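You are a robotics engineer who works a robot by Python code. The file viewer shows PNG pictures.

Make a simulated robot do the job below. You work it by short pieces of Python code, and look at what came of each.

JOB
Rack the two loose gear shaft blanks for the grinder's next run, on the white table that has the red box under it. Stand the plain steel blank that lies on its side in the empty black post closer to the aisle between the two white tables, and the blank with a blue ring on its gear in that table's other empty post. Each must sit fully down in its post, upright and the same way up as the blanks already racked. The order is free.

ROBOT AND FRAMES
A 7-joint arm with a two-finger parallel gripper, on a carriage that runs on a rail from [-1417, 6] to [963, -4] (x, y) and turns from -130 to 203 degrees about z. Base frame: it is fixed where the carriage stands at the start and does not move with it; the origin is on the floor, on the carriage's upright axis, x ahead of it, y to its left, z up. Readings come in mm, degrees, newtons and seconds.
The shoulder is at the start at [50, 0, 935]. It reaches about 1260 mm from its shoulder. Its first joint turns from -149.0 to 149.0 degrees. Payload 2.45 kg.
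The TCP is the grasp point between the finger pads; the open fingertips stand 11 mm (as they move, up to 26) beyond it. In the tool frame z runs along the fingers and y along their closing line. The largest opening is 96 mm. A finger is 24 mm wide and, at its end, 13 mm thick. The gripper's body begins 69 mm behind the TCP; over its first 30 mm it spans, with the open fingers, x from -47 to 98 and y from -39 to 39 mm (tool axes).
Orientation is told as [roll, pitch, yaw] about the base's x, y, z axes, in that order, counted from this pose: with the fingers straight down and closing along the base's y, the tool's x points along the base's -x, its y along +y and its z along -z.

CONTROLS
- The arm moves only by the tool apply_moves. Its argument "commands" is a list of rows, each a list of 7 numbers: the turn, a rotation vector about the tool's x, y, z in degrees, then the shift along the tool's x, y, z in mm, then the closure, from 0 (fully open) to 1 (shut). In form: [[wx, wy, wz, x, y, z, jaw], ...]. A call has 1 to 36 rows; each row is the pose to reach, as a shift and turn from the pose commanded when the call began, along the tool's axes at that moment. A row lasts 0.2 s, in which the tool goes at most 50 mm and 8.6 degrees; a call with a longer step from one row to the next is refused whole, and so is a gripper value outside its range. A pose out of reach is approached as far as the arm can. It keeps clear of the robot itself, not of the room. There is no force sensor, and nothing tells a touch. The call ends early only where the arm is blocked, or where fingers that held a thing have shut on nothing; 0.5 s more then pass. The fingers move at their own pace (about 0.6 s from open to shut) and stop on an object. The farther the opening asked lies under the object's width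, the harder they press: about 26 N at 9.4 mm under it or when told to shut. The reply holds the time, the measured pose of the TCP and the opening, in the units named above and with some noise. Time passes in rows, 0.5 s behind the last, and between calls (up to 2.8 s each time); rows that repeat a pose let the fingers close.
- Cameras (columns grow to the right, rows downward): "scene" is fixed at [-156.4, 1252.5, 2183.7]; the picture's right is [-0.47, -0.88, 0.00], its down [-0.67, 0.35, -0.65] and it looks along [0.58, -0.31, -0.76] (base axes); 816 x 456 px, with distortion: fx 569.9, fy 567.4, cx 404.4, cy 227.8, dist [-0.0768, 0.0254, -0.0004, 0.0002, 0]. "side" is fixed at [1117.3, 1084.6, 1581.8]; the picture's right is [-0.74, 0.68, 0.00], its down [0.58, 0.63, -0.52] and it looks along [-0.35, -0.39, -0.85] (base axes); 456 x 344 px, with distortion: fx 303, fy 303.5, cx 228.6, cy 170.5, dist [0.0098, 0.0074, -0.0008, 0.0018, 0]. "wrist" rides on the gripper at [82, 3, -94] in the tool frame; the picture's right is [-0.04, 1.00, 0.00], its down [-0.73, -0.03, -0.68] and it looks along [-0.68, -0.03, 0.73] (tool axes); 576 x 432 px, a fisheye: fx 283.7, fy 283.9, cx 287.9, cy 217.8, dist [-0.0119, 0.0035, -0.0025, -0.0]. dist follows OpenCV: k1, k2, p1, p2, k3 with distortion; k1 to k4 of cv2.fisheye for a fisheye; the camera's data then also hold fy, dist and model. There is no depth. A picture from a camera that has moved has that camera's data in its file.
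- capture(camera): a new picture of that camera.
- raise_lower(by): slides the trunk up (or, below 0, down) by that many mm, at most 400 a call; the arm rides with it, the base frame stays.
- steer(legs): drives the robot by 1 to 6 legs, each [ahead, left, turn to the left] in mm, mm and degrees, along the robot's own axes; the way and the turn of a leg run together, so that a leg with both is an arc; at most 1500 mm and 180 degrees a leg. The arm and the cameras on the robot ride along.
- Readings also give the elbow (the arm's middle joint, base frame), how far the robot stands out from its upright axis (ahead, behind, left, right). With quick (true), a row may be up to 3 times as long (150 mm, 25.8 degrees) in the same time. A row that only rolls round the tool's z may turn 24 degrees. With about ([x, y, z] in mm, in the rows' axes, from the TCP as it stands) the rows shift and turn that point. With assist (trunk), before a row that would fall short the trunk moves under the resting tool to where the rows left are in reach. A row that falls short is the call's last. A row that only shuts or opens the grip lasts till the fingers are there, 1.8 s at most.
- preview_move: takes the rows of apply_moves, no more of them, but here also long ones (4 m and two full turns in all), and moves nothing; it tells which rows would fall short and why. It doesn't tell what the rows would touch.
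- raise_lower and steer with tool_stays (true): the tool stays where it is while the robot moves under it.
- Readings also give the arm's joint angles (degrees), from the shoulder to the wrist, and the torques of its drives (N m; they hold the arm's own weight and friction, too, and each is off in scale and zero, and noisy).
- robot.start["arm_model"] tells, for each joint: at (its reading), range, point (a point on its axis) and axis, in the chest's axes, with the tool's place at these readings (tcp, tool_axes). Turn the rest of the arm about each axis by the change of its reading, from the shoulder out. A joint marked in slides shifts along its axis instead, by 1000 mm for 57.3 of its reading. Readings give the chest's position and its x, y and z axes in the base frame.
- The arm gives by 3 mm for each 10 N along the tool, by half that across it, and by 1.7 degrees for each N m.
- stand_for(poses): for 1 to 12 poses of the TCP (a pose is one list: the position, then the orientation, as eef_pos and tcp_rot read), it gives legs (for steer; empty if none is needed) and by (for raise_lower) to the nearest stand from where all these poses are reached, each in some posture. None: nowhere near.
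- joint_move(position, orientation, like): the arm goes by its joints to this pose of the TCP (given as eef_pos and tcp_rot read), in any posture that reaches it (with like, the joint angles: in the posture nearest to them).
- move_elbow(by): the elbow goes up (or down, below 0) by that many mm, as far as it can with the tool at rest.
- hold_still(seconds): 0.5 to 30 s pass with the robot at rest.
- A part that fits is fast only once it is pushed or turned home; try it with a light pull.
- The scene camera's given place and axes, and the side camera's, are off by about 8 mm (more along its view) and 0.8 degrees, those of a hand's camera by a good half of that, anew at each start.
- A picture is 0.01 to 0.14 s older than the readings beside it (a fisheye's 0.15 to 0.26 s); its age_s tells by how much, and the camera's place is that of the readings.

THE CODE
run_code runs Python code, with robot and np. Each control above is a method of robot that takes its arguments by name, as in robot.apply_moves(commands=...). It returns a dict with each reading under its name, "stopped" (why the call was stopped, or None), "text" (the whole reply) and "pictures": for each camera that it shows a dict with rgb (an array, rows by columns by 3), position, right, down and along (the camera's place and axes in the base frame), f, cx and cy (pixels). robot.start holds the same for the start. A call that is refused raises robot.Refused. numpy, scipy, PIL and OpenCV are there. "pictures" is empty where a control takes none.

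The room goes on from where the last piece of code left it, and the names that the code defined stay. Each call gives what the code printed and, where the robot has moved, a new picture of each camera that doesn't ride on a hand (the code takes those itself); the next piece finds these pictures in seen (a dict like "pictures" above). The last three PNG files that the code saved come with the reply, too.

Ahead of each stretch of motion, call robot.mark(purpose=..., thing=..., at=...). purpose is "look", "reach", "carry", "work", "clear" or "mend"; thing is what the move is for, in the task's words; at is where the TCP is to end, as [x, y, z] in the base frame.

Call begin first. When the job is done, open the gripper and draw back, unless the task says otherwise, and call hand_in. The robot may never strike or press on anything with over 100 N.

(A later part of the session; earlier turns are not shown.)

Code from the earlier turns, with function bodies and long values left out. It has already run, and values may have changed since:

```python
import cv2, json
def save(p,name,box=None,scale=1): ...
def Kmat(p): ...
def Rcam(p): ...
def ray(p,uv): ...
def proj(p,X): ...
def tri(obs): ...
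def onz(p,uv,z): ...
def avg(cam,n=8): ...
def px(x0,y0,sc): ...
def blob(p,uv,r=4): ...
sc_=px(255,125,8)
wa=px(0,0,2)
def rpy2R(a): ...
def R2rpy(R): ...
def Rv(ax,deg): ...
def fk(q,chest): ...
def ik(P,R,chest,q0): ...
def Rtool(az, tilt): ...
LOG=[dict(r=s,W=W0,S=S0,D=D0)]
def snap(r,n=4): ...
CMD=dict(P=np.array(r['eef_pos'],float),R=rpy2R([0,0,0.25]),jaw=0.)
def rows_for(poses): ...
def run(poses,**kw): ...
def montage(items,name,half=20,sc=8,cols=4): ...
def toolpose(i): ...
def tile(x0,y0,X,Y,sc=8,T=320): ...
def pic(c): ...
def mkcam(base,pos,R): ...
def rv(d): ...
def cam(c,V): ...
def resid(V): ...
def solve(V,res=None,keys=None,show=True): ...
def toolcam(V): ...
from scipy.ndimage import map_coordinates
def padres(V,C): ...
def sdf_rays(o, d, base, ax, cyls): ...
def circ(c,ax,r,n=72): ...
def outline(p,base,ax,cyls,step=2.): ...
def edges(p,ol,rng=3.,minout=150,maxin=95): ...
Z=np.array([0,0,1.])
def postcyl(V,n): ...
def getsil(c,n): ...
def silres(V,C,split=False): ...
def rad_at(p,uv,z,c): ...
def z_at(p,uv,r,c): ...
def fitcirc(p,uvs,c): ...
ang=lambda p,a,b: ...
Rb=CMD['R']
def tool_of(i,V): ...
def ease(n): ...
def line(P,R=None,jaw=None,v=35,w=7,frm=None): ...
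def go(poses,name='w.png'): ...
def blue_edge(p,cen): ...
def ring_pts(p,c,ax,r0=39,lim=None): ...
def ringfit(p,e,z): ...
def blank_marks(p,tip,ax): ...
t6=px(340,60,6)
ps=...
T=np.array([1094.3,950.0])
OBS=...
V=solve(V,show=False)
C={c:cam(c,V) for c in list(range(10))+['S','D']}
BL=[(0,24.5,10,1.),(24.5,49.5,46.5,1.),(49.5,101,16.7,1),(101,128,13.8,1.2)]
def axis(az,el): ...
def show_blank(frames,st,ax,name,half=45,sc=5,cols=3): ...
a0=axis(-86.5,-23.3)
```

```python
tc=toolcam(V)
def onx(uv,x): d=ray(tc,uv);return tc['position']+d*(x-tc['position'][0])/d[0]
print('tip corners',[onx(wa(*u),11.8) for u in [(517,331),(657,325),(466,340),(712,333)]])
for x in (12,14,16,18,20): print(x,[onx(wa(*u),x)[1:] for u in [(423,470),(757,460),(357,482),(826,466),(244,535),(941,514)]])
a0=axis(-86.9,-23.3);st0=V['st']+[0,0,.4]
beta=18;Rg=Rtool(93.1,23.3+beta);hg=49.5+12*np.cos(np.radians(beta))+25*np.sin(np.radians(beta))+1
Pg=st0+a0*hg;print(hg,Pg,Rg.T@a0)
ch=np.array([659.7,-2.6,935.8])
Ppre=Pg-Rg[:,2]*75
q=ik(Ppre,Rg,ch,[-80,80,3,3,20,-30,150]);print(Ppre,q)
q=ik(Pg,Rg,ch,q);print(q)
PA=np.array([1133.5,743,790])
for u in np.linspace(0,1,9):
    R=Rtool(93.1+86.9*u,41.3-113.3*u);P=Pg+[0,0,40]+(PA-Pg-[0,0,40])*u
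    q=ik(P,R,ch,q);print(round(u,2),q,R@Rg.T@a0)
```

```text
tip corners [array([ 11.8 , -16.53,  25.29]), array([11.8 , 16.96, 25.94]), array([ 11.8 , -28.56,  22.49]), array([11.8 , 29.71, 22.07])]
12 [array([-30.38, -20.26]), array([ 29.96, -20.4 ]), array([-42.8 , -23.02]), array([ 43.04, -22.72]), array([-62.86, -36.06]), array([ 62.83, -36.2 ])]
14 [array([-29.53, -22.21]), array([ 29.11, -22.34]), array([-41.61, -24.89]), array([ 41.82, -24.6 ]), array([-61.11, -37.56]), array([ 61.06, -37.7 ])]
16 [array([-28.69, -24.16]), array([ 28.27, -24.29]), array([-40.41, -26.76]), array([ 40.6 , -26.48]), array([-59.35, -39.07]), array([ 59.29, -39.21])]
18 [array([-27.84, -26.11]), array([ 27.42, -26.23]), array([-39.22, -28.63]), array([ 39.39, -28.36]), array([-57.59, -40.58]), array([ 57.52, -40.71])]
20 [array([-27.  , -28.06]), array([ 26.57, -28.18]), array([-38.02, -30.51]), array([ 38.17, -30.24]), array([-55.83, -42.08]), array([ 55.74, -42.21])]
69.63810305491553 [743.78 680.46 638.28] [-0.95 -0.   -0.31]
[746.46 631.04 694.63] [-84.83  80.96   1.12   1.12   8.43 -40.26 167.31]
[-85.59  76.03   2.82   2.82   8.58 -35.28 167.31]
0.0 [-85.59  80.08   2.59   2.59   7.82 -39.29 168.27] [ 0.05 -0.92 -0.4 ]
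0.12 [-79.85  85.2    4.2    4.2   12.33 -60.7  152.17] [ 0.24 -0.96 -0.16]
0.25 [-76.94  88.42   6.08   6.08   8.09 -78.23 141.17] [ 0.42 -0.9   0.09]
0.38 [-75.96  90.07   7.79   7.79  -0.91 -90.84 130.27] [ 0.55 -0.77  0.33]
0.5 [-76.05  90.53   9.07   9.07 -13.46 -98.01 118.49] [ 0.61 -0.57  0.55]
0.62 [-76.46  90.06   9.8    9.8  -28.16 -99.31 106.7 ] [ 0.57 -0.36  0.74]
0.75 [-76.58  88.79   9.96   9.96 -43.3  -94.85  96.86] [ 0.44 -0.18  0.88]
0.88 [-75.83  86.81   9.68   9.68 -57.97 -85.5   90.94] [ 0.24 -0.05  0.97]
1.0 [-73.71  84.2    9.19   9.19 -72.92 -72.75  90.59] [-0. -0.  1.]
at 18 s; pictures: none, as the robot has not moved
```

```python
from scipy.interpolate import PchipInterpolator
def curve(keys,v=38,w=7):
    # keys: rows of [x,y,z,az,tilt,jaw]
    K=np.array(keys,float);cost=lambda D:np.maximum(np.linalg.norm(D[:,:3],axis=1)/v,np.linalg.norm(D[:,3:5],axis=1)/w)
    t=np.r_[0,np.cumsum(cost(np.diff(K,axis=0)))];f=PchipInterpolator(t,K);tt=np.linspace(0,t[-1],2000)
    sl=np.r_[0,np.cumsum(cost(np.diff(f(tt),axis=0)))];n=int(np.ceil(sl[-1]))+2
    return [(k[:3],Rtool(k[3],k[4]),float(np.clip(k[5],0,1))) for k in f(np.interp(ease(n)*sl[-1],sl,tt))]
r=run([(np.array([*T,769.]),Rb,1.)])
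robot.mark(purpose='clear',thing='blank with a blue ring',at=[1094,948,862])
r=go([(np.array([*T,769.]),Rb,.3)]+[(np.array([T[0],T[1]-dy,z]),Rb,.3) for dy,z in [(0,780),(0,806),(0,836),(1.5,857),(2,862)]])
save(LOG[-1]['S'],'a.png',(255,125,385,265),8)
```

```text
time_s: 18.4
eef_pos: [1093.4, 950.2, 772.7]
tcp_rot: [-0.1, 0.0, -74.9]
opening: 32.8
joint angles: [-67.8, 93.1, 15.6, 17.0, 0.1, -93.1, 143.0]
joint torques: [-0.91, 37.32, -1.11, 3.45, -0.17, 0.36, -0.07]
elbow: [1056.3, 856.8, 987.3]
joints allow a turn about the tool's z of: [30.0, -310.0]
trunk travel left (down, up): [-440.0, 270.0]
robot x, y, heading: [660.0, -2.0, 0.3]
stands out: [514.0, 2288.0, 1058.0, 218.0]
chest position: [659.6, -1.3, 934.2]
chest axes: [[1.0, 0.0046, -0.0003], [-0.0046, 1.0, -0.0007], [0.0003, 0.0007, 1.0]]
stopped None | err pos [-0.9  0.2  3.7] rot [-0.03  0.1   0.1 ]
time_s: 21.2
eef_pos: [1094.7, 947.9, 859.7]
tcp_rot: [-0.1, 0.0, -74.9]
opening: 67.1
joint angles: [-67.7, 98.0, 15.9, 17.1, 0.1, -98.1, 143.0]
joint torques: [-0.17, 31.21, 3.47, 7.0, 0.04, 0.36, -0.1]
elbow: [1056.7, 856.1, 1064.0]
joints allow a turn about the tool's z of: [30.0, -310.0]
trunk travel left (down, up): [-440.0, 270.0]
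robot x, y, heading: [660.0, -2.0, 0.3]
stands out: [514.0, 2288.0, 1055.0, 218.0]
chest position: [660.1, -3.1, 935.5]
chest axes: [[1.0, 0.0046, 0.0], [-0.0046, 1.0, 0.0], [0.0, 0.0, 1.0]]
stopped None | err pos [ 0.4 -0.1 -2.3] rot [-0.03  0.1   0.1 ]
snap 10
at 21 s; pictures: scene, side, w.png, a.png
```

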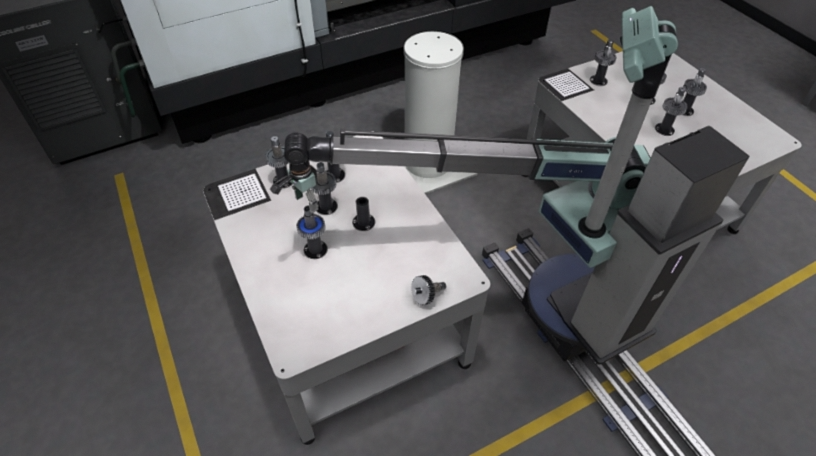

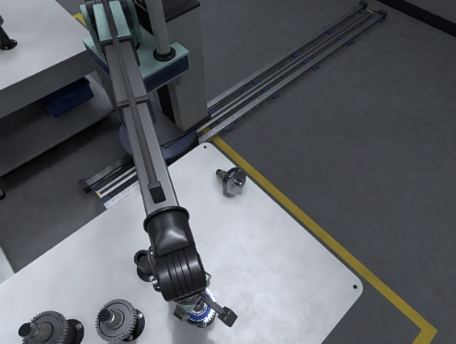

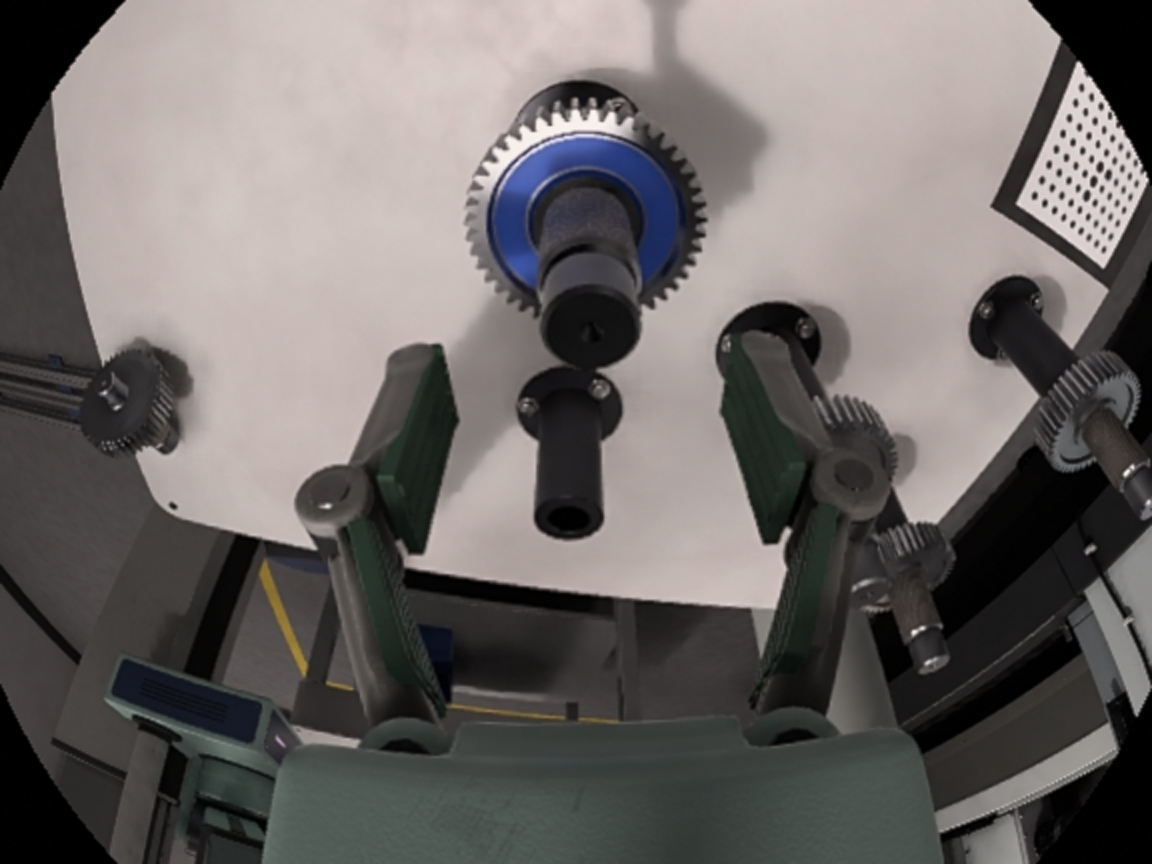

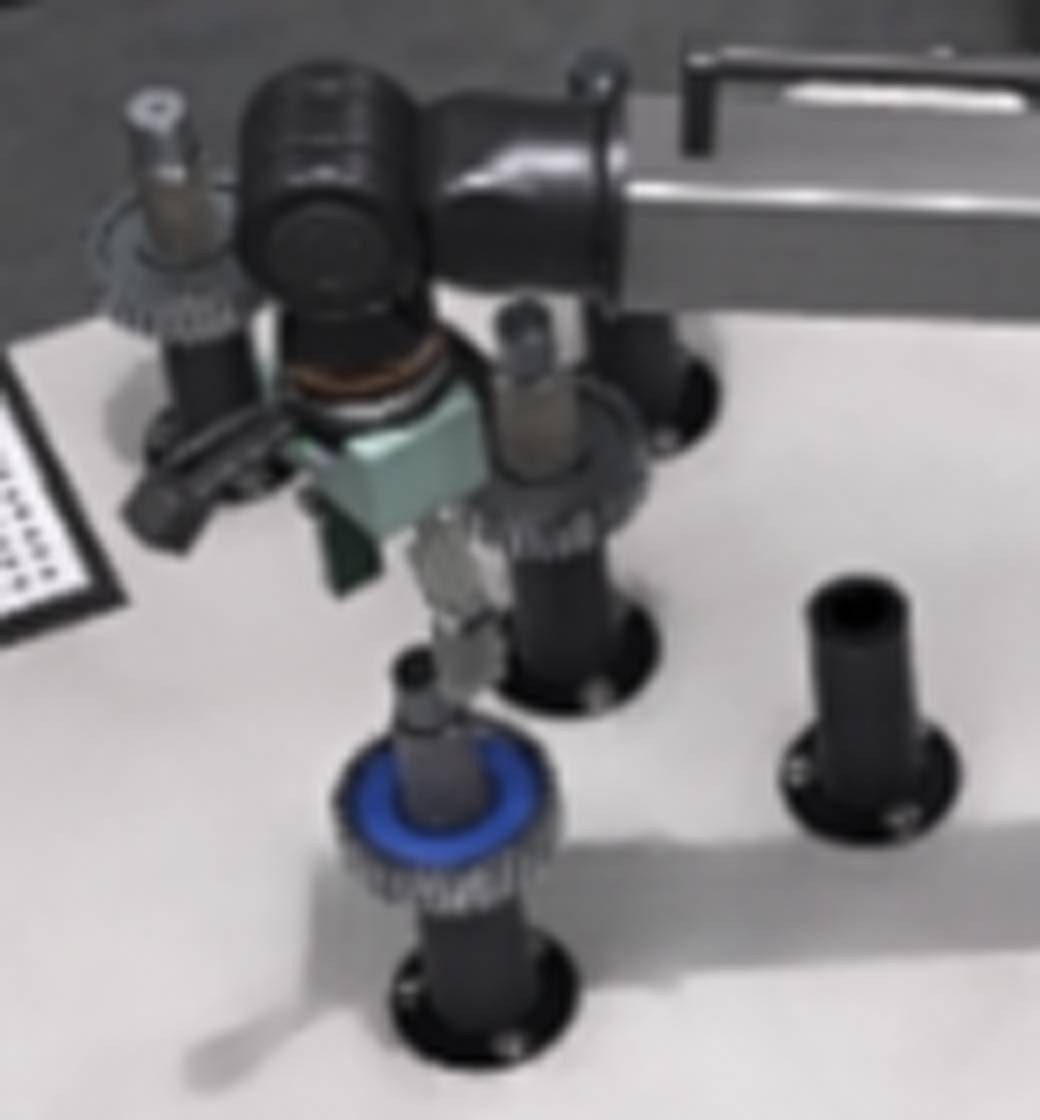

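```python
V['f10']=np.zeros(6);getsil(10,'At');OBS+=[('h1',10,blob(pic(10),wa(172,505),4),.3)]
V=solve(V,show=False);getsil(10,'At');V=solve(V,show=False);print(V['At'],V['Bt'],V['st'],V['W'],V['f10'])
print('blue tip',tri([(cam(10,V),wa(592,331)),(cam('S',V),sc_(419,668))]))
Ppre=Pg-Rg[:,2]*70
ps=curve([[*CMD['P'],105,0,.3],[960,800,850,101,12,.3],[810,655,790,95,32,.3],[755,622,730,93.3,40,.3],[*Ppre,93.1,41.3,.3]],v=44)
q=[-67,98,16,17,0,-98,143]
for P,R,j in ps: q=ik(P,R,ch,q);print(P,q)
pv=robot.preview_move(commands=rows_for(ps));print(pv['text'])
```

```text
[1133.43  743.19  718.07] [1094.    948.51  718.32] [740.4  744.54 665.49] [ 1.65 -2.65  3.58 -0.    0.3   0.15] [-0.01 -0.19  0.53 -0.25 -0.02 -0.06]
blue tip (array([1095.55,  949.94,  820.43]), [np.float64(0.4713710481415087), np.float64(0.47137104814155445)])
[1081.98  933.66  861.86] [-68.21  98.08  15.9   15.9    0.51 -97.39 143.59]
[1054.35  902.05  860.64] [-68.76  98.37  14.59  14.59   1.73 -95.92 145.03]
[1026.37  870.82  858.32] [-69.37  98.61  13.25  13.25   3.01 -94.1  146.58]
[998.01 839.99 855.14] [-70.07  98.8   11.89  11.89   4.3  -91.92 148.22]
[969.26 809.61 851.31] [-70.87  98.92  10.51  10.51   5.55 -89.39 149.96]
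[940.37 779.52 846.42] [-71.79  98.92   9.1    9.1    6.73 -86.4  151.82]
[911.93 749.59 838.75] [-72.8   98.64   7.66   7.66   7.84 -82.7  153.74]
[883.6  720.35 828.45] [-73.99  97.99   6.21   6.21   8.76 -78.26 155.75]
[854.98 692.47 815.51] [-75.46  96.88   4.77   4.77   9.43 -73.04 157.88]
[825.7  666.91 799.65] [-77.34  95.14   3.4    3.4    9.71 -66.91 160.21]
[795.88 645.05 779.82] [-79.71  92.52   2.18   2.18   9.53 -59.75 162.79]
[768.75 627.49 753.16] [-82.27  88.64   1.2    1.2    8.94 -51.57 165.37]
[750.74 623.98 716.56] [-84.26  83.59   0.9    0.9    8.42 -43.61 167.08]
[746.69 632.12 695.38] [-84.82  81.08   1.15   1.15   8.41 -40.45 167.33]
[746.28 634.33 690.87] [-84.89  80.59   1.23   1.23   8.44 -39.89 167.31]
every row is in reach
at 21 s; pictures: scene, side
```

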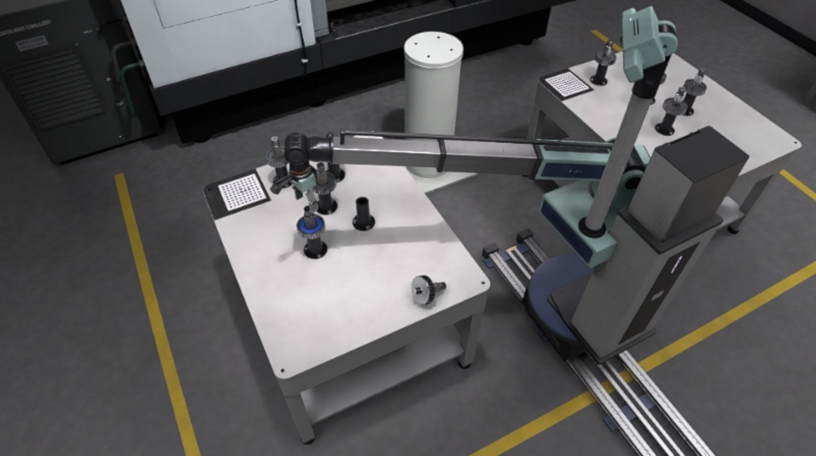

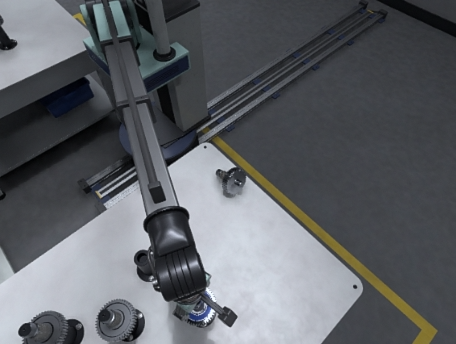

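```python
robot.mark(purpose='reach',thing='plain steel blank that lies on its side',at=[float(x) for x in Pg])
r=go(ps)
V['f11']=np.zeros(6);C[11]=cam(11,V)
show_blank([11],st0,a0,'c.png',half=150,sc=4,cols=1)
```

```text
time_s: 24.7
eef_pos: [746.9, 633.7, 689.8]
tcp_rot: [-0.1, 41.3, -87.2]
opening: 67.1
joint angles: [-84.6, 80.6, 0.7, 1.8, 8.5, -39.8, 167.4]
joint torques: [0.0, 14.96, -8.79, -2.82, 0.2, 1.27, -0.15]
elbow: [746.3, 392.8, 867.1]
joints allow a turn about the tool's z of: [0.0, -340.0]
trunk travel left (down, up): [-440.0, 270.0]
robot x, y, heading: [660.0, -2.0, 0.3]
stands out: [514.0, 2288.0, 661.0, 219.0]
chest position: [660.0, -3.1, 935.5]
chest axes: [[1.0, 0.0046, 0.0], [-0.0046, 1.0, 0.0], [0.0, 0.0, 1.0]]
stopped None | err pos [ 0.62 -0.63 -1.07] rot [-0.    0.08 -0.23]
snap 11
at 25 s; pictures: scene, side, w.png, c.png
```

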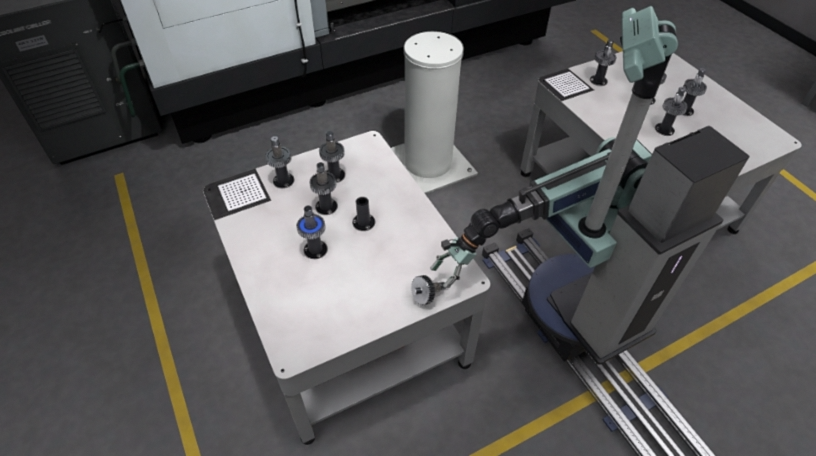

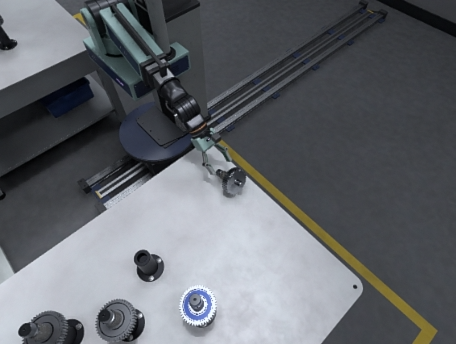

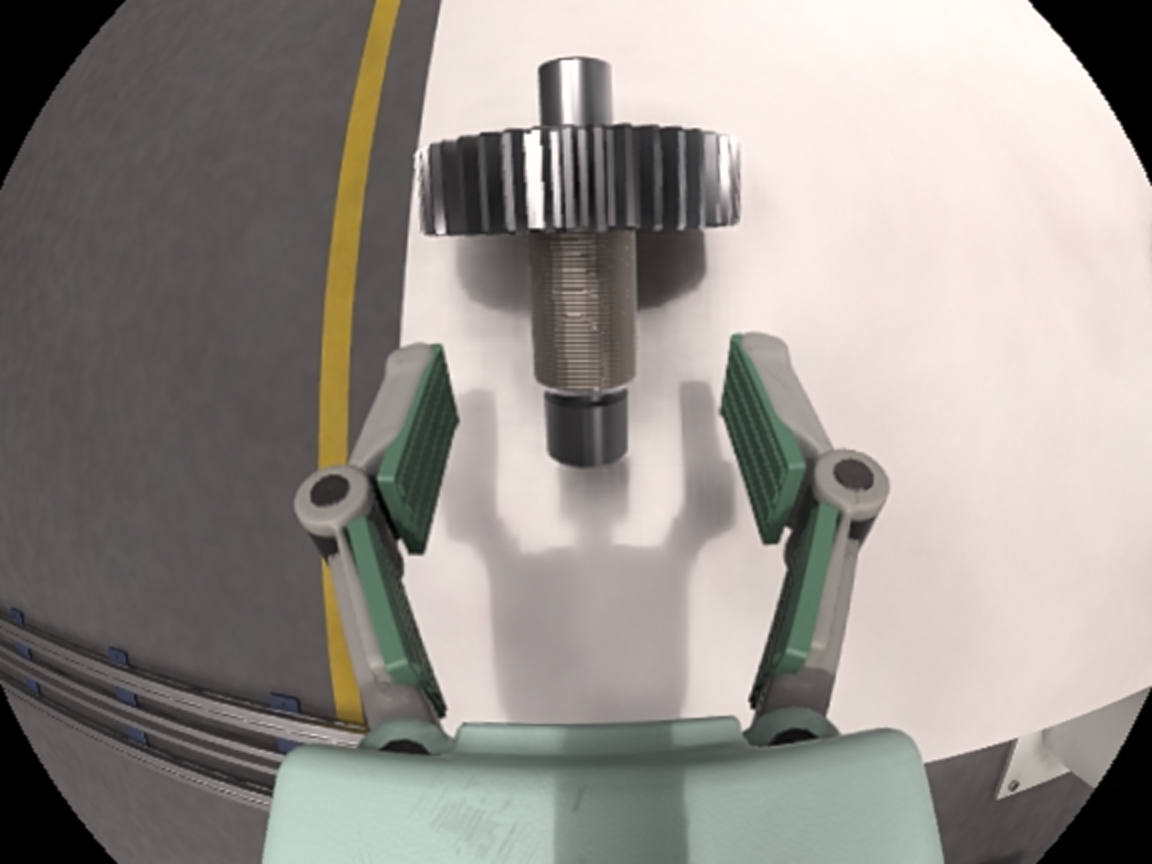

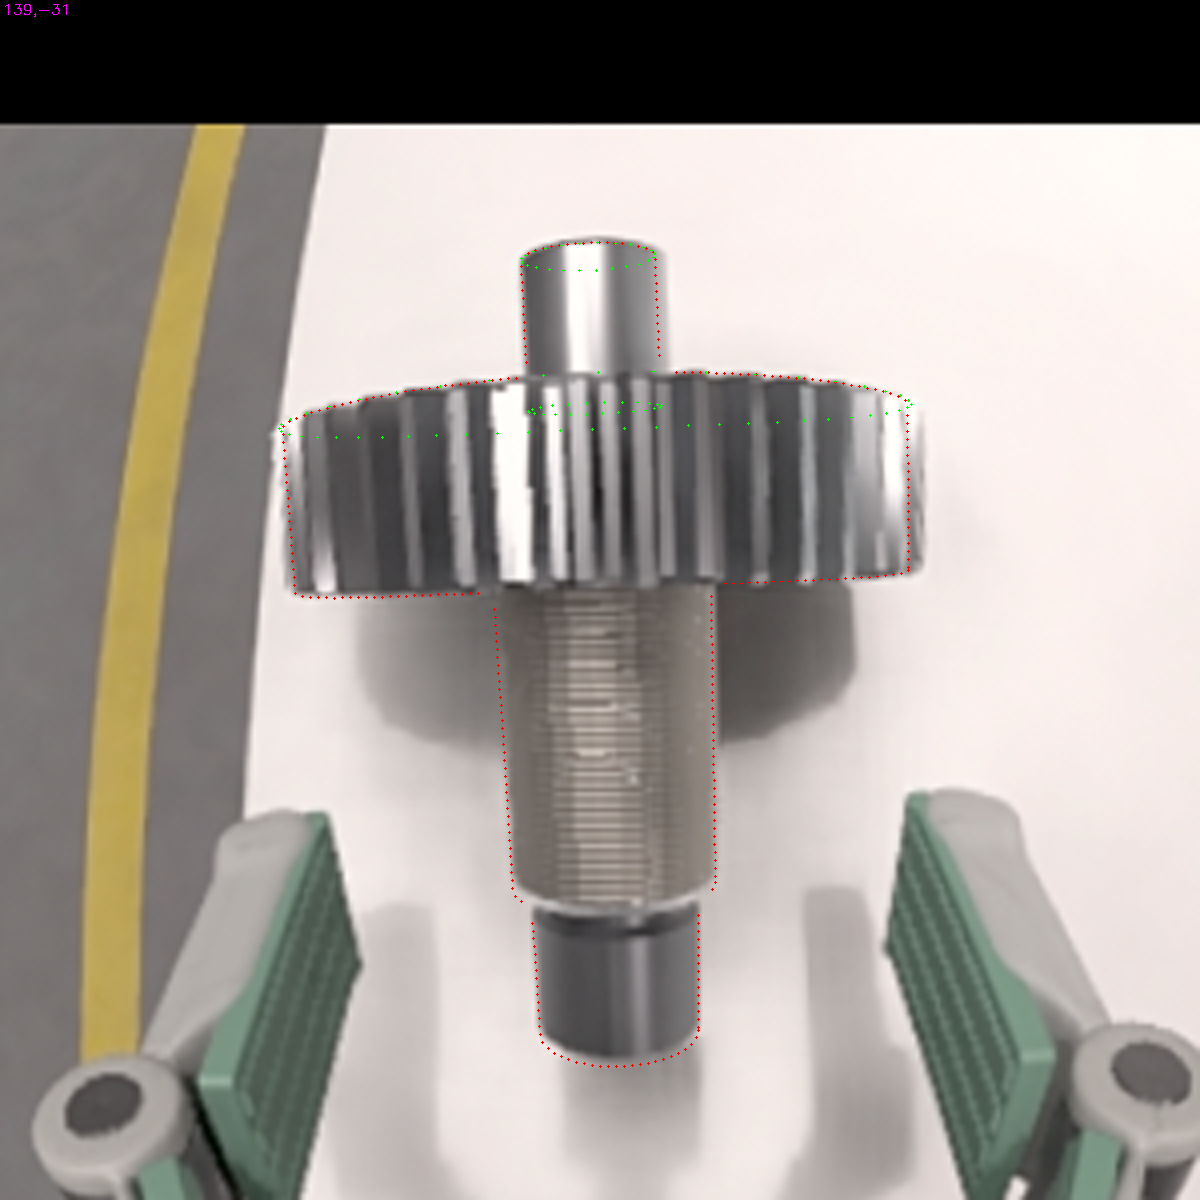

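```python
P,R=tool_of(11,V);off=P-CMD['P'];print(off)
tgt=Pg-a0*.4+[.4,0,0]-off*.8
r=go(line(tgt,jaw=.45,v=24))
V['f12']=np.zeros(6);C[12]=cam(12,V)
BL=[(0,24.8,10.8,1.),(24.8,49.4,47.7,1.),(49.4,101,16.7,1),(101,127.5,13.8,1.2)]
st0=st0-a0*.4+[.4,0,0]
show_blank([12],st0,a0,'c.png',half=190,sc=3,cols=1)
P,R=tool_of(12,V);print(R.T@(st0+a0*hg-P))
```

```text
[ 1.09 -0.23 -0.46]
time_s: 25.9
eef_pos: [743.2, 680.4, 639.4]
tcp_rot: [-0.2, 41.3, -87.2]
opening: 52.8
joint angles: [-85.4, 76.2, 2.3, 3.3, 8.5, -35.4, 167.6]
joint torques: [-0.92, 16.55, -10.03, -2.9, 0.06, 1.7, -0.07]
elbow: [744.7, 439.8, 827.3]
joints allow a turn about the tool's z of: [0.0, -340.0]
trunk travel left (down, up): [-440.0, 270.0]
robot x, y, heading: [660.0, -2.0, 0.3]
stands out: [514.0, 2288.0, 709.0, 219.0]
chest position: [660.0, -3.2, 935.5]
chest axes: [[1.0, 0.0046, 0.0], [-0.0046, 1.0, 0.0002], [0.0, -0.0002, 1.0]]
stopped None | err pos [-0.09 -0.62  0.59] rot [-0.01  0.15 -0.17]
snap 12
[-0.08  0.47  1.46]
at 26 s; pictures: scene, side, w.png, c.png
```

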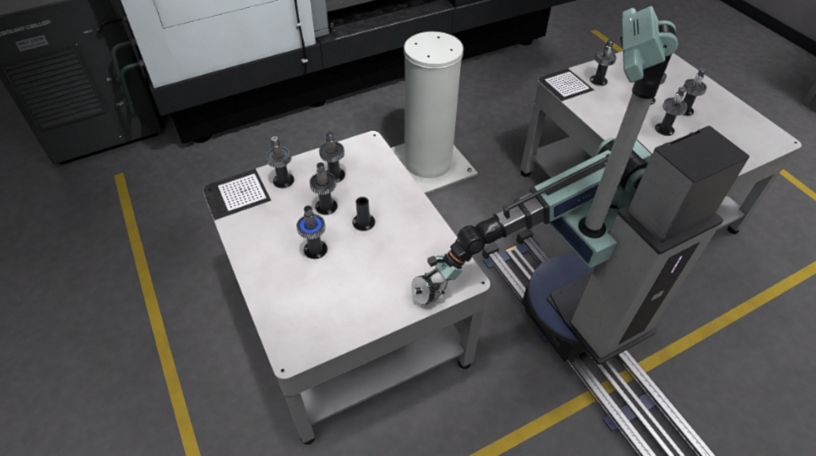

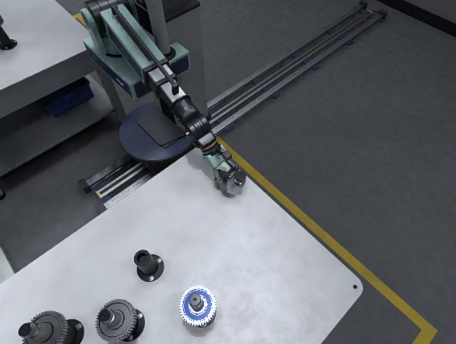

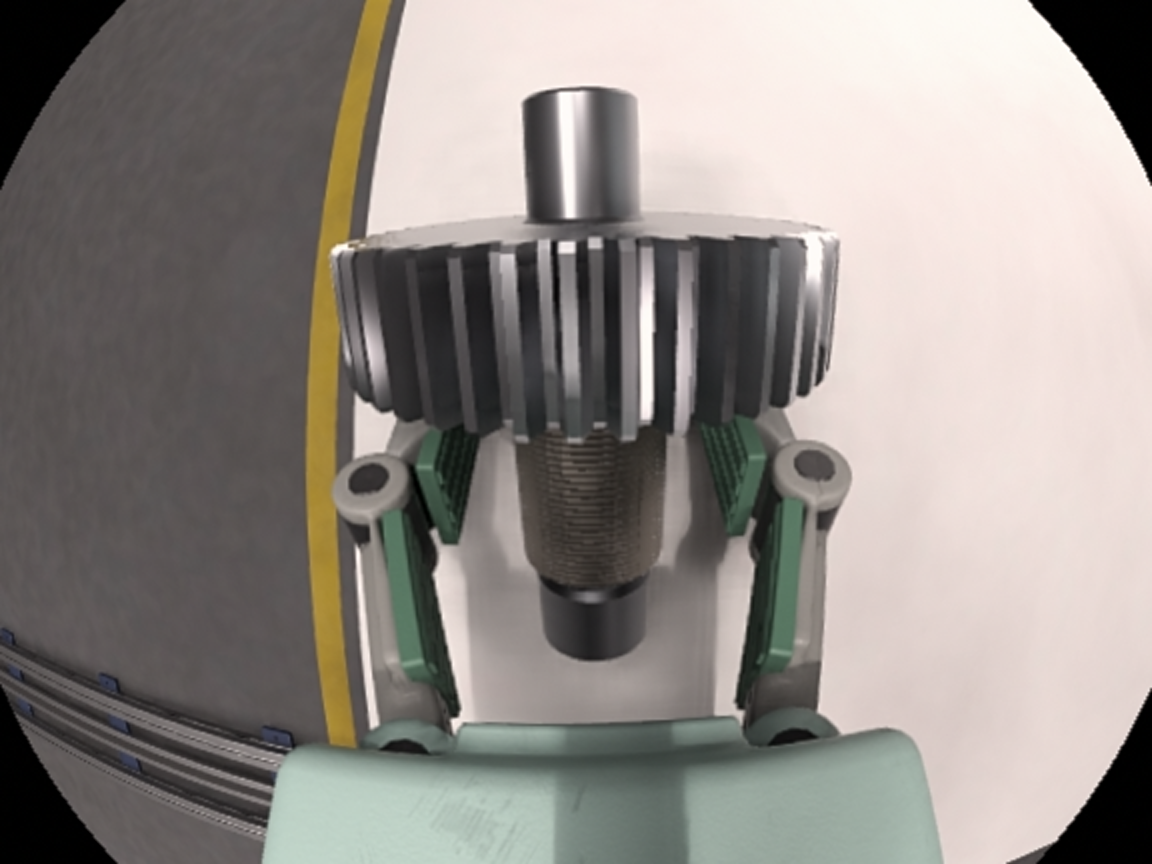

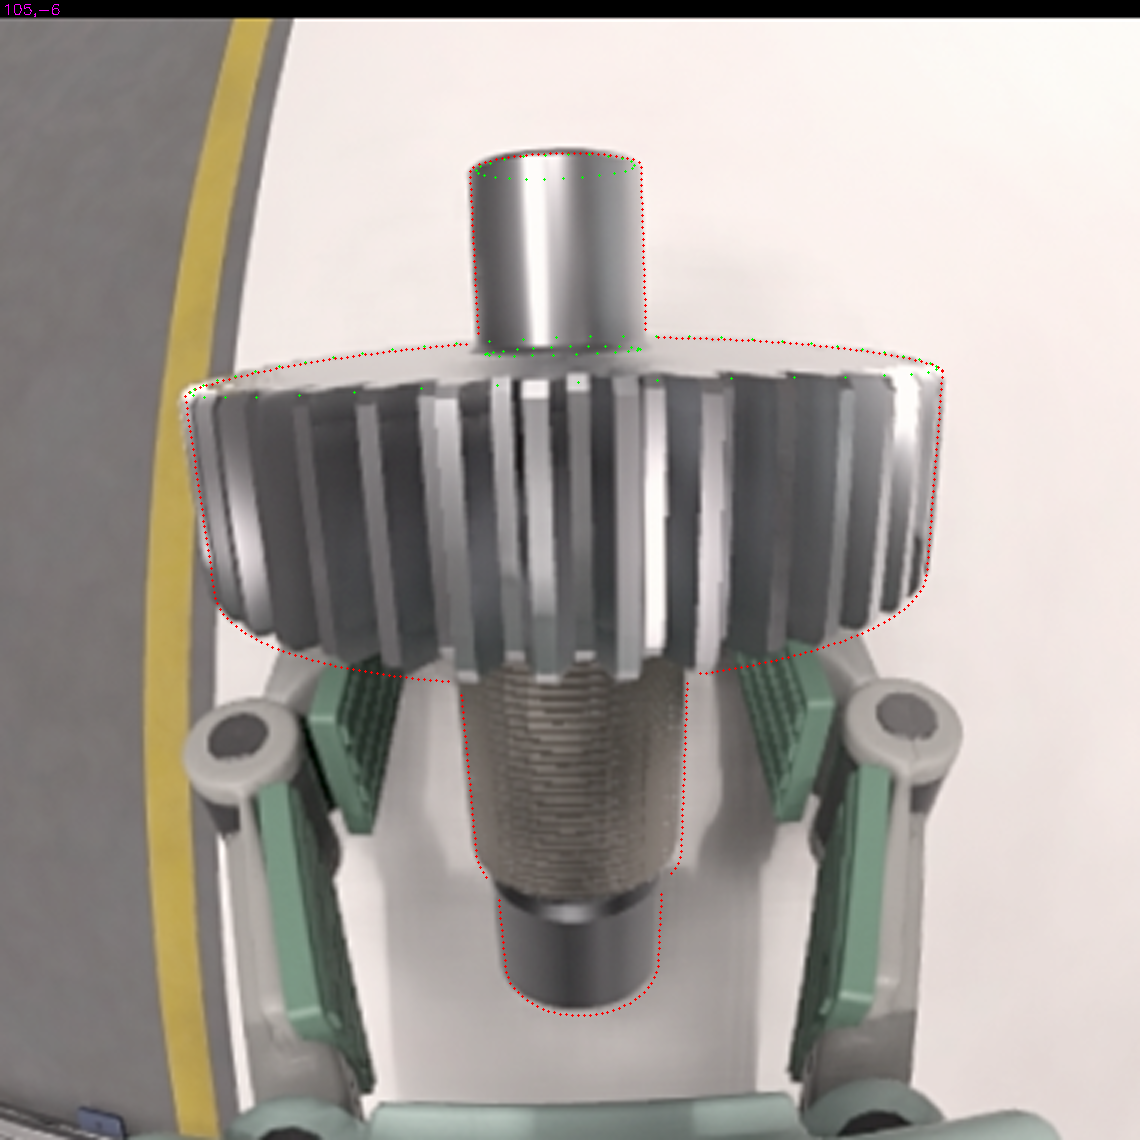

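```python
r=go([(CMD['P'].copy(),CMD['R'],1.)],'w0.png')
assert 28<r['opening']<37
robot.mark(purpose='carry',thing='plain steel blank',at=[1133,743,764])
P0=CMD['P'].copy()
r=go([(P0+[dx,0,dz],Rtool(93.1+da_,41.3-dt),1.) for dx,dz,da_,dt in [(0,3,0,0),(0,9,0,0),(1,17,1,1),(3,25,2.3,2.5),(4,29,3,3.5),(4.2,30,3.2,3.7)]])
```

```text
time_s: 27.0
eef_pos: [743.5, 680.6, 639.3]
tcp_rot: [-0.1, 41.4, -87.3]
opening: 32.2
joint angles: [-85.5, 76.1, 2.3, 3.3, 8.3, -35.4, 167.9]
joint torques: [-1.76, 17.8, -8.6, -1.75, 0.37, 2.23, -0.11]
elbow: [742.7, 441.5, 825.8]
joints allow a turn about the tool's z of: [0.0, -340.0]
trunk travel left (down, up): [-440.0, 270.0]
robot x, y, heading: [660.1, -2.0, 0.3]
stands out: [514.0, 2288.0, 710.0, 219.0]
chest position: [660.1, -3.2, 935.5]
chest axes: [[1.0, 0.0046, -0.0001], [-0.0046, 1.0, 0.0001], [0.0001, -0.0001, 1.0]]
stopped None | err pos [ 0.21 -0.42  0.49] rot [ 0.1   0.08 -0.33]
snap 13
time_s: 28.6
eef_pos: [747.1, 681.8, 667.9]
tcp_rot: [-0.2, 37.2, -83.8]
opening: 32.2
joint angles: [-84.4, 80.5, 2.4, 3.5, 10.2, -44.3, 163.5]
joint torques: [0.02, 27.95, -12.1, -5.72, 0.7, 3.67, -0.08]
elbow: [752.1, 452.6, 857.1]
joints allow a turn about the tool's z of: [10.0, -330.0]
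trunk travel left (down, up): [-440.0, 270.0]
robot x, y, heading: [660.0, -2.0, 0.3]
stands out: [514.0, 2288.0, 712.0, 218.0]
chest position: [659.7, -1.8, 934.4]
chest axes: [[1.0, 0.0046, -0.0001], [-0.0046, 1.0, -0.001], [0.0001, 0.001, 1.0]]
stopped None | err pos [-0.39  0.78 -0.91] rot [-0.41  0.11  0.02]
snap 14
at 29 s; pictures: scene, side, w0.png, w.png
```

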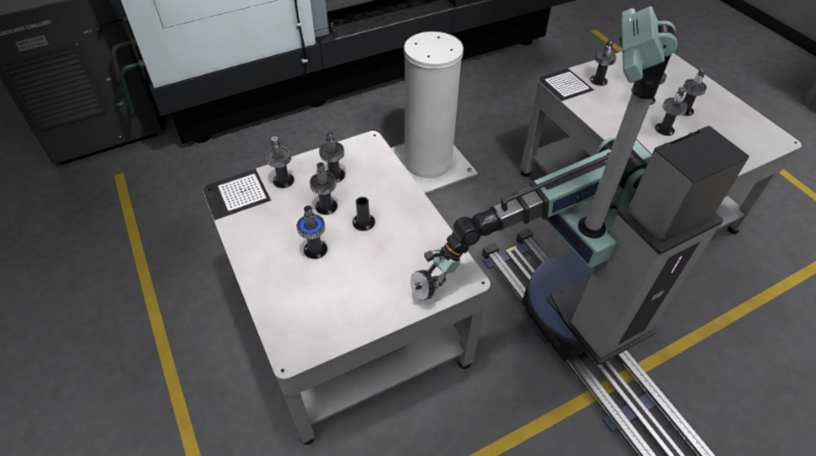

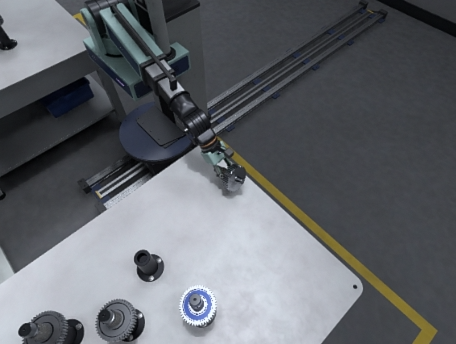

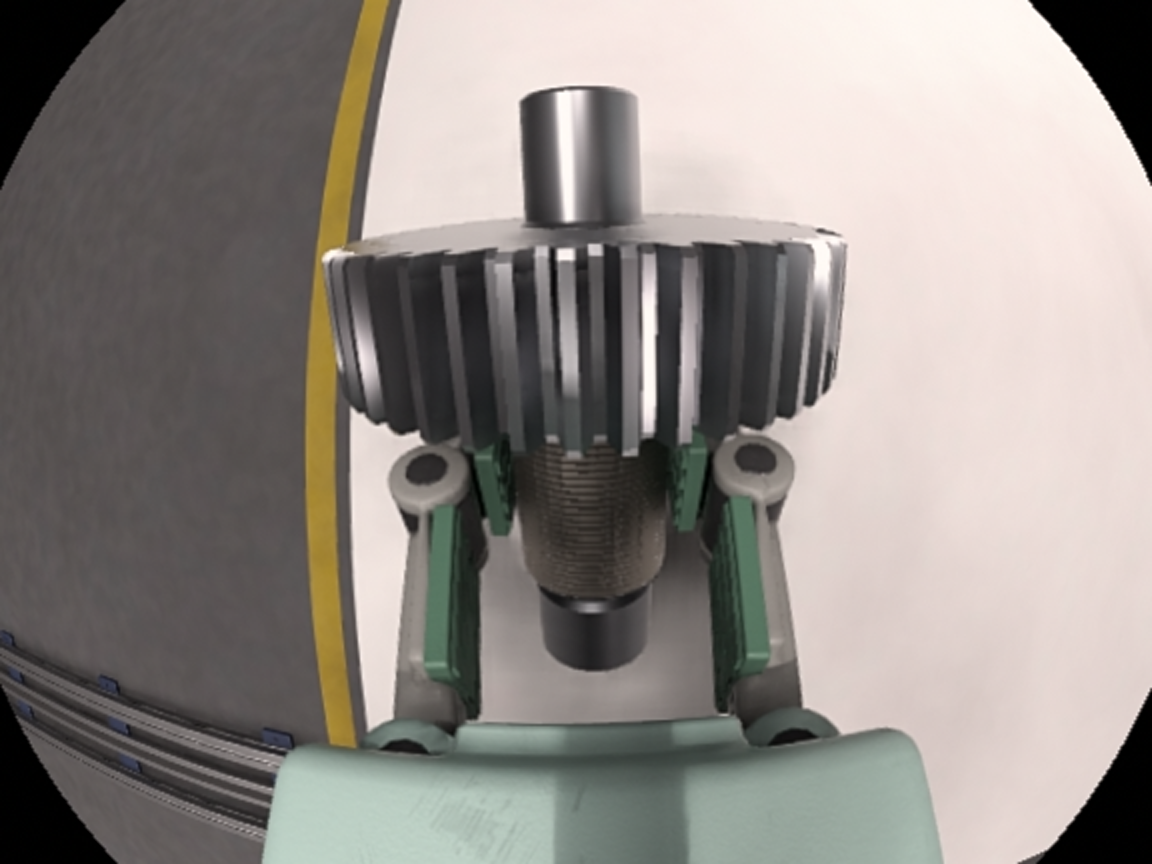

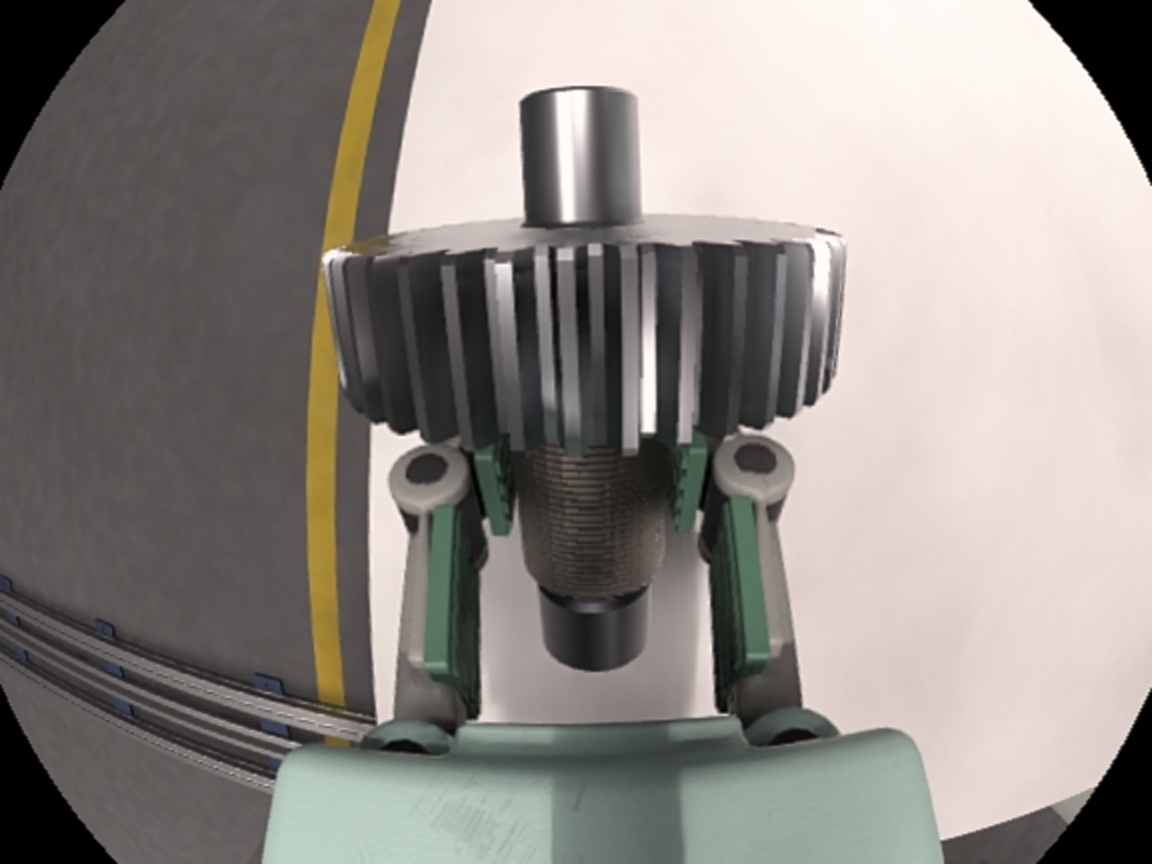

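```python
ps=curve([[*CMD['P'],96.3,37.6,1],[810,693,712,120,6,1],[915,716,760,150,-33,1],[1025,737,799,174,-65,1],[1096,743,804,180,-72,1]],v=28,w=6.5)
print(len(ps))
q=[-84,80,3,3,10,-44,163]
ain=Rg.T@a0
for P,R,j in ps[::2]:
    q=ik(P,R,ch,q);ax=R@ain;low=min(circ(P+ax*(h-hg),ax,c[2])[:,2].min() for c in BL for h in c[:2]);print(P,q,round(low-603.5))
pv=robot.preview_move(commands=rows_for(ps));print(pv['text'])
assert 'every row' in pv['text']
r=go(ps)
```

```text
25
[751.33 681.69 672.04] [-84.    81.22   3.15   3.15  10.97 -47.23 161.01] 29
[769.66 685.05 686.19] [-81.96  84.92   4.21   4.21  11.11 -62.01 153.22] 38
[789.93 688.98 699.9 ] [-80.91  87.63   5.39   5.39   8.29 -74.85 146.57] 47
[811.98 693.4  713.12] [-80.63  89.42   6.55   6.55   3.3  -85.5  139.83] 53
[836.09 698.59 725.76] [-80.87  90.46   7.59   7.59  -3.59 -93.74 132.43] 61
[862.35 704.51 737.95] [-81.4   90.88   8.43   8.43 -12.2  -99.37 124.29] 70
[890.54 710.8  750.  ] [ -82.01   90.8     9.02    9.02  -22.18 -102.21  115.74] 81
[920.3  717.11 762.2 ] [ -82.53   90.31    9.33    9.33  -32.97 -102.16  107.48] 94
[948.86 723.43 775.2 ] [-82.95  89.48   9.37   9.37 -43.96 -99.54 100.46] 105
[980.01 729.95 788.13] [-82.8   88.28   9.2    9.2  -54.74 -94.32  95.14] 115
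[1024.1   736.89  798.89] [-81.07  86.66   8.91   8.91 -65.01 -86.04  91.83] 125
[1077.89  741.75  803.37] [-77.65  85.46   8.84   8.84 -71.21 -77.99  90.63] 130
[1096.  743.  804.] [-76.4   85.17   8.88   8.88 -72.64 -75.6   90.45] 131
every row is in reach
time_s: 34.8
eef_pos: [1094.8, 743.7, 802.9]
tcp_rot: [0.7, -72.1, -0.3]
opening: 32.2
joint angles: [-76.2, 85.2, 8.3, 9.3, -72.7, -75.4, 90.6]
joint torques: [-0.64, 35.89, -6.92, -1.78, -4.25, 0.2, -0.05]
elbow: [869.5, 642.2, 876.7]
joints allow a turn about the tool's z of: [80.0, -260.0]
trunk travel left (down, up): [-440.0, 270.0]
robot x, y, heading: [660.0, -2.0, 0.3]
stands out: [514.0, 2288.0, 780.0, 219.0]
chest position: [660.2, -1.7, 934.4]
chest axes: [[1.0, 0.0046, -0.0007], [-0.0046, 1.0, -0.0011], [0.0006, 0.0011, 1.0]]
stopped None | err pos [-1.2  0.7 -1.1] rot [ 0.22 -0.1   0.37]
snap 15
at 35 s; pictures: scene, side, w.png
```

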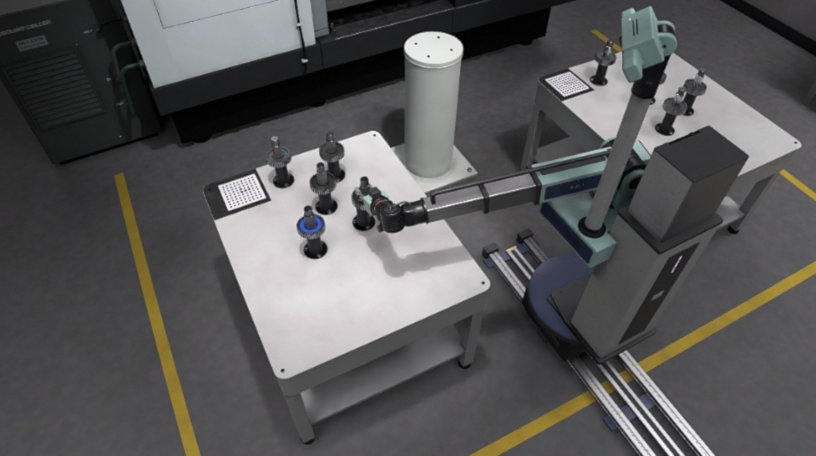

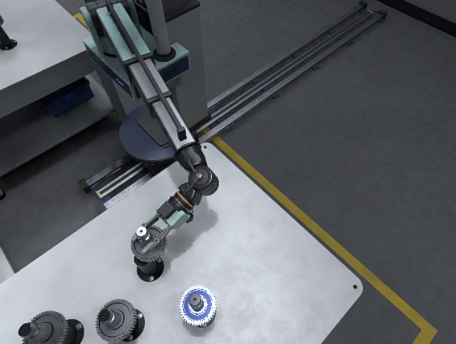

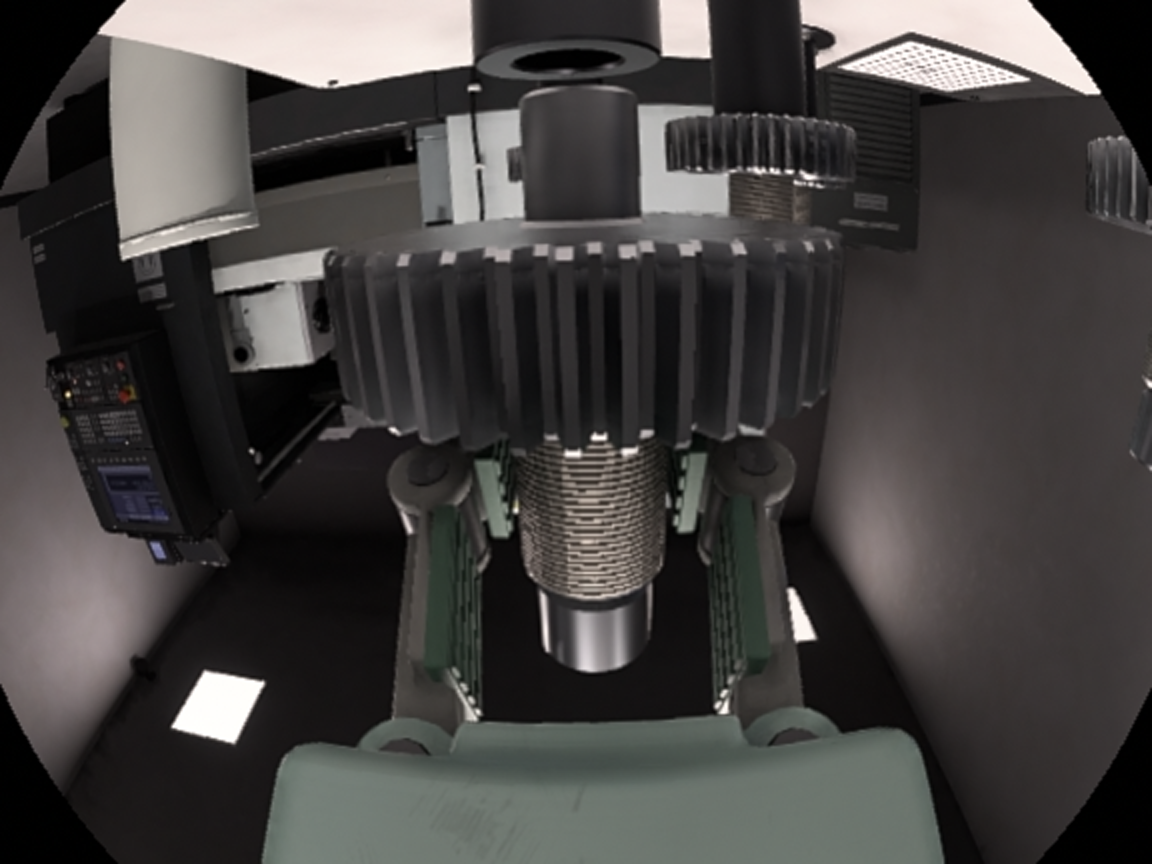

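```python
for i in (13,14,15): V[f'f{i}']=np.zeros(6);C[i]=cam(i,V)
def edges2(p,ol,rng=3.,minc=25):
    g=p['rgb'].astype(float).mean(2);res=[];ts=np.arange(-rng-2,rng+2.01,.1)
    for q,n in ol:
        xy=q+np.outer(ts,n)
        if xy.min()<1 or xy[:,0].max()>g.shape[1]-2 or xy[:,1].max()>g.shape[0]-2: continue
        pr=map_coordinates(g,[xy[:,1],xy[:,0]],order=1);gr=pr[10:]-pr[:-10];k=np.argmax(gr[15:-15])+20
        a,b=pr[k-18],pr[k+18]
        if b-a<minc: continue
        seg=pr[k-18:k+19];j=np.argmax(seg>(a+b)/2);t=ts[k-18+j-1]+.1*((a+b)/2-seg[j-1])/(seg[j]-seg[j-1])
        res.append(q+t*n)
    return np.array(res)
def shape(x): return [(0,x[0],x[1],1.),(x[0],x[2],x[3],.8),(x[2],x[4],x[5],1.5),(x[4],x[6],x[7],1.3)]
P,R=tool_of(12,V)
B={'shape':np.array([24.8,10.8,49.4,47.5,101,16.6,127.5,13.6]),'w':np.r_[st0,-86.9,-23.3],'h':np.r_[R.T@(st0-P)+[0,0,-2.7],0,0],'d11':np.zeros(3),'d12':np.zeros(3)}
ain0=R.T@a0
def hand(B): return B['h'][:3],rv([0,B['h'][3],B['h'][4]])@ain0
def bpose(B,i):
    if i<=12: return B['w'][:3]+B[f'd{i}'],axis(*B['w'][3:])
    P,R=tool_of(i,V);s_,a_=hand(B);return P+R@s_,R@a_
for rng in (5,3,2):
    E={i:edges2(C[i],outline(C[i],*bpose(B,i),shape(B['shape']),2.5),rng) for i in (11,12,14)};RY={i:ray(C[i],E[i]) for i in E}
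    def bres(B):
        o=[]
        for i in E:
            sd,T_=sdf_rays(C[i]['position'],RY[i],*bpose(B,i),shape(B['shape']));o.append(sd/T_*284/.6)
        return np.concatenate(o+[(B['w']-np.r_[st0,-86.9,-23.5])/[.7,.7,.5,.5,.4],B['d11']/.4,B['d12']/.4])
    B=solve(B,bres,show=rng==2)
BL=shape(B['shape']);s15,a15=bpose(B,15);print('stub',s15,'axis deg',np.degrees(a15[:2]))
mk=lambda i:[((255,0,0),[q for q,_ in outline(C[i],*bpose(B,i),BL)])]
ringA=lambda p:[((0,255,0),proj(p,np.vstack([circ(V['At'],Z,r_) for r_ in (13.2,23.2)])))]
montage([(C[14],(292,180),mk(14)+[((0,255,0),E[14])]),(C[15],(292,180),mk(15)+ringA(C[15]))],'c.png',half=170,sc=2.5,cols=2)
d15={**cam('D',V),'rgb':LOG[15]['D']['rgb']}
montage([(C[15],(286,55),mk(15)+ringA(C[15]))],'d.png',half=60,sc=9,cols=1)
montage([(d15,(148,250),[((255,0,0),proj(d15,np.vstack([s15+a15*BL[3][1],circ(s15+a15*BL[3][1],a15,13,20),circ(s15+a15*49.4,a15,47.5)])))])],'e.png',half=35,sc=12,cols=1)
```

```text
cost 730.1984696281196 n 788
shape [ 25.08  10.85  49.92  47.89 101.    16.59 128.17  13.78] +- [0.11 0.05 0.2  0.19 0.43 0.07 0.52 0.08]
w [740.85 745.12 666.09 -87.27 -23.31] +- [0.28 0.4  0.43 0.03 0.07]
h [67.49  0.14 20.    0.1   0.19] +- [0.08 0.03 0.43 0.07 0.03]
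d11 [ 0.27 -0.18 -0.12] +- [0.28 0.31 0.33]
d12 [-0.15  0.36  0.25] +- [0.27 0.29 0.26]
stub [1093.04  744.09  732.2 ] axis deg [ 0.05 -0.33]
at 35 s; pictures: c.png, d.png, e.png
```

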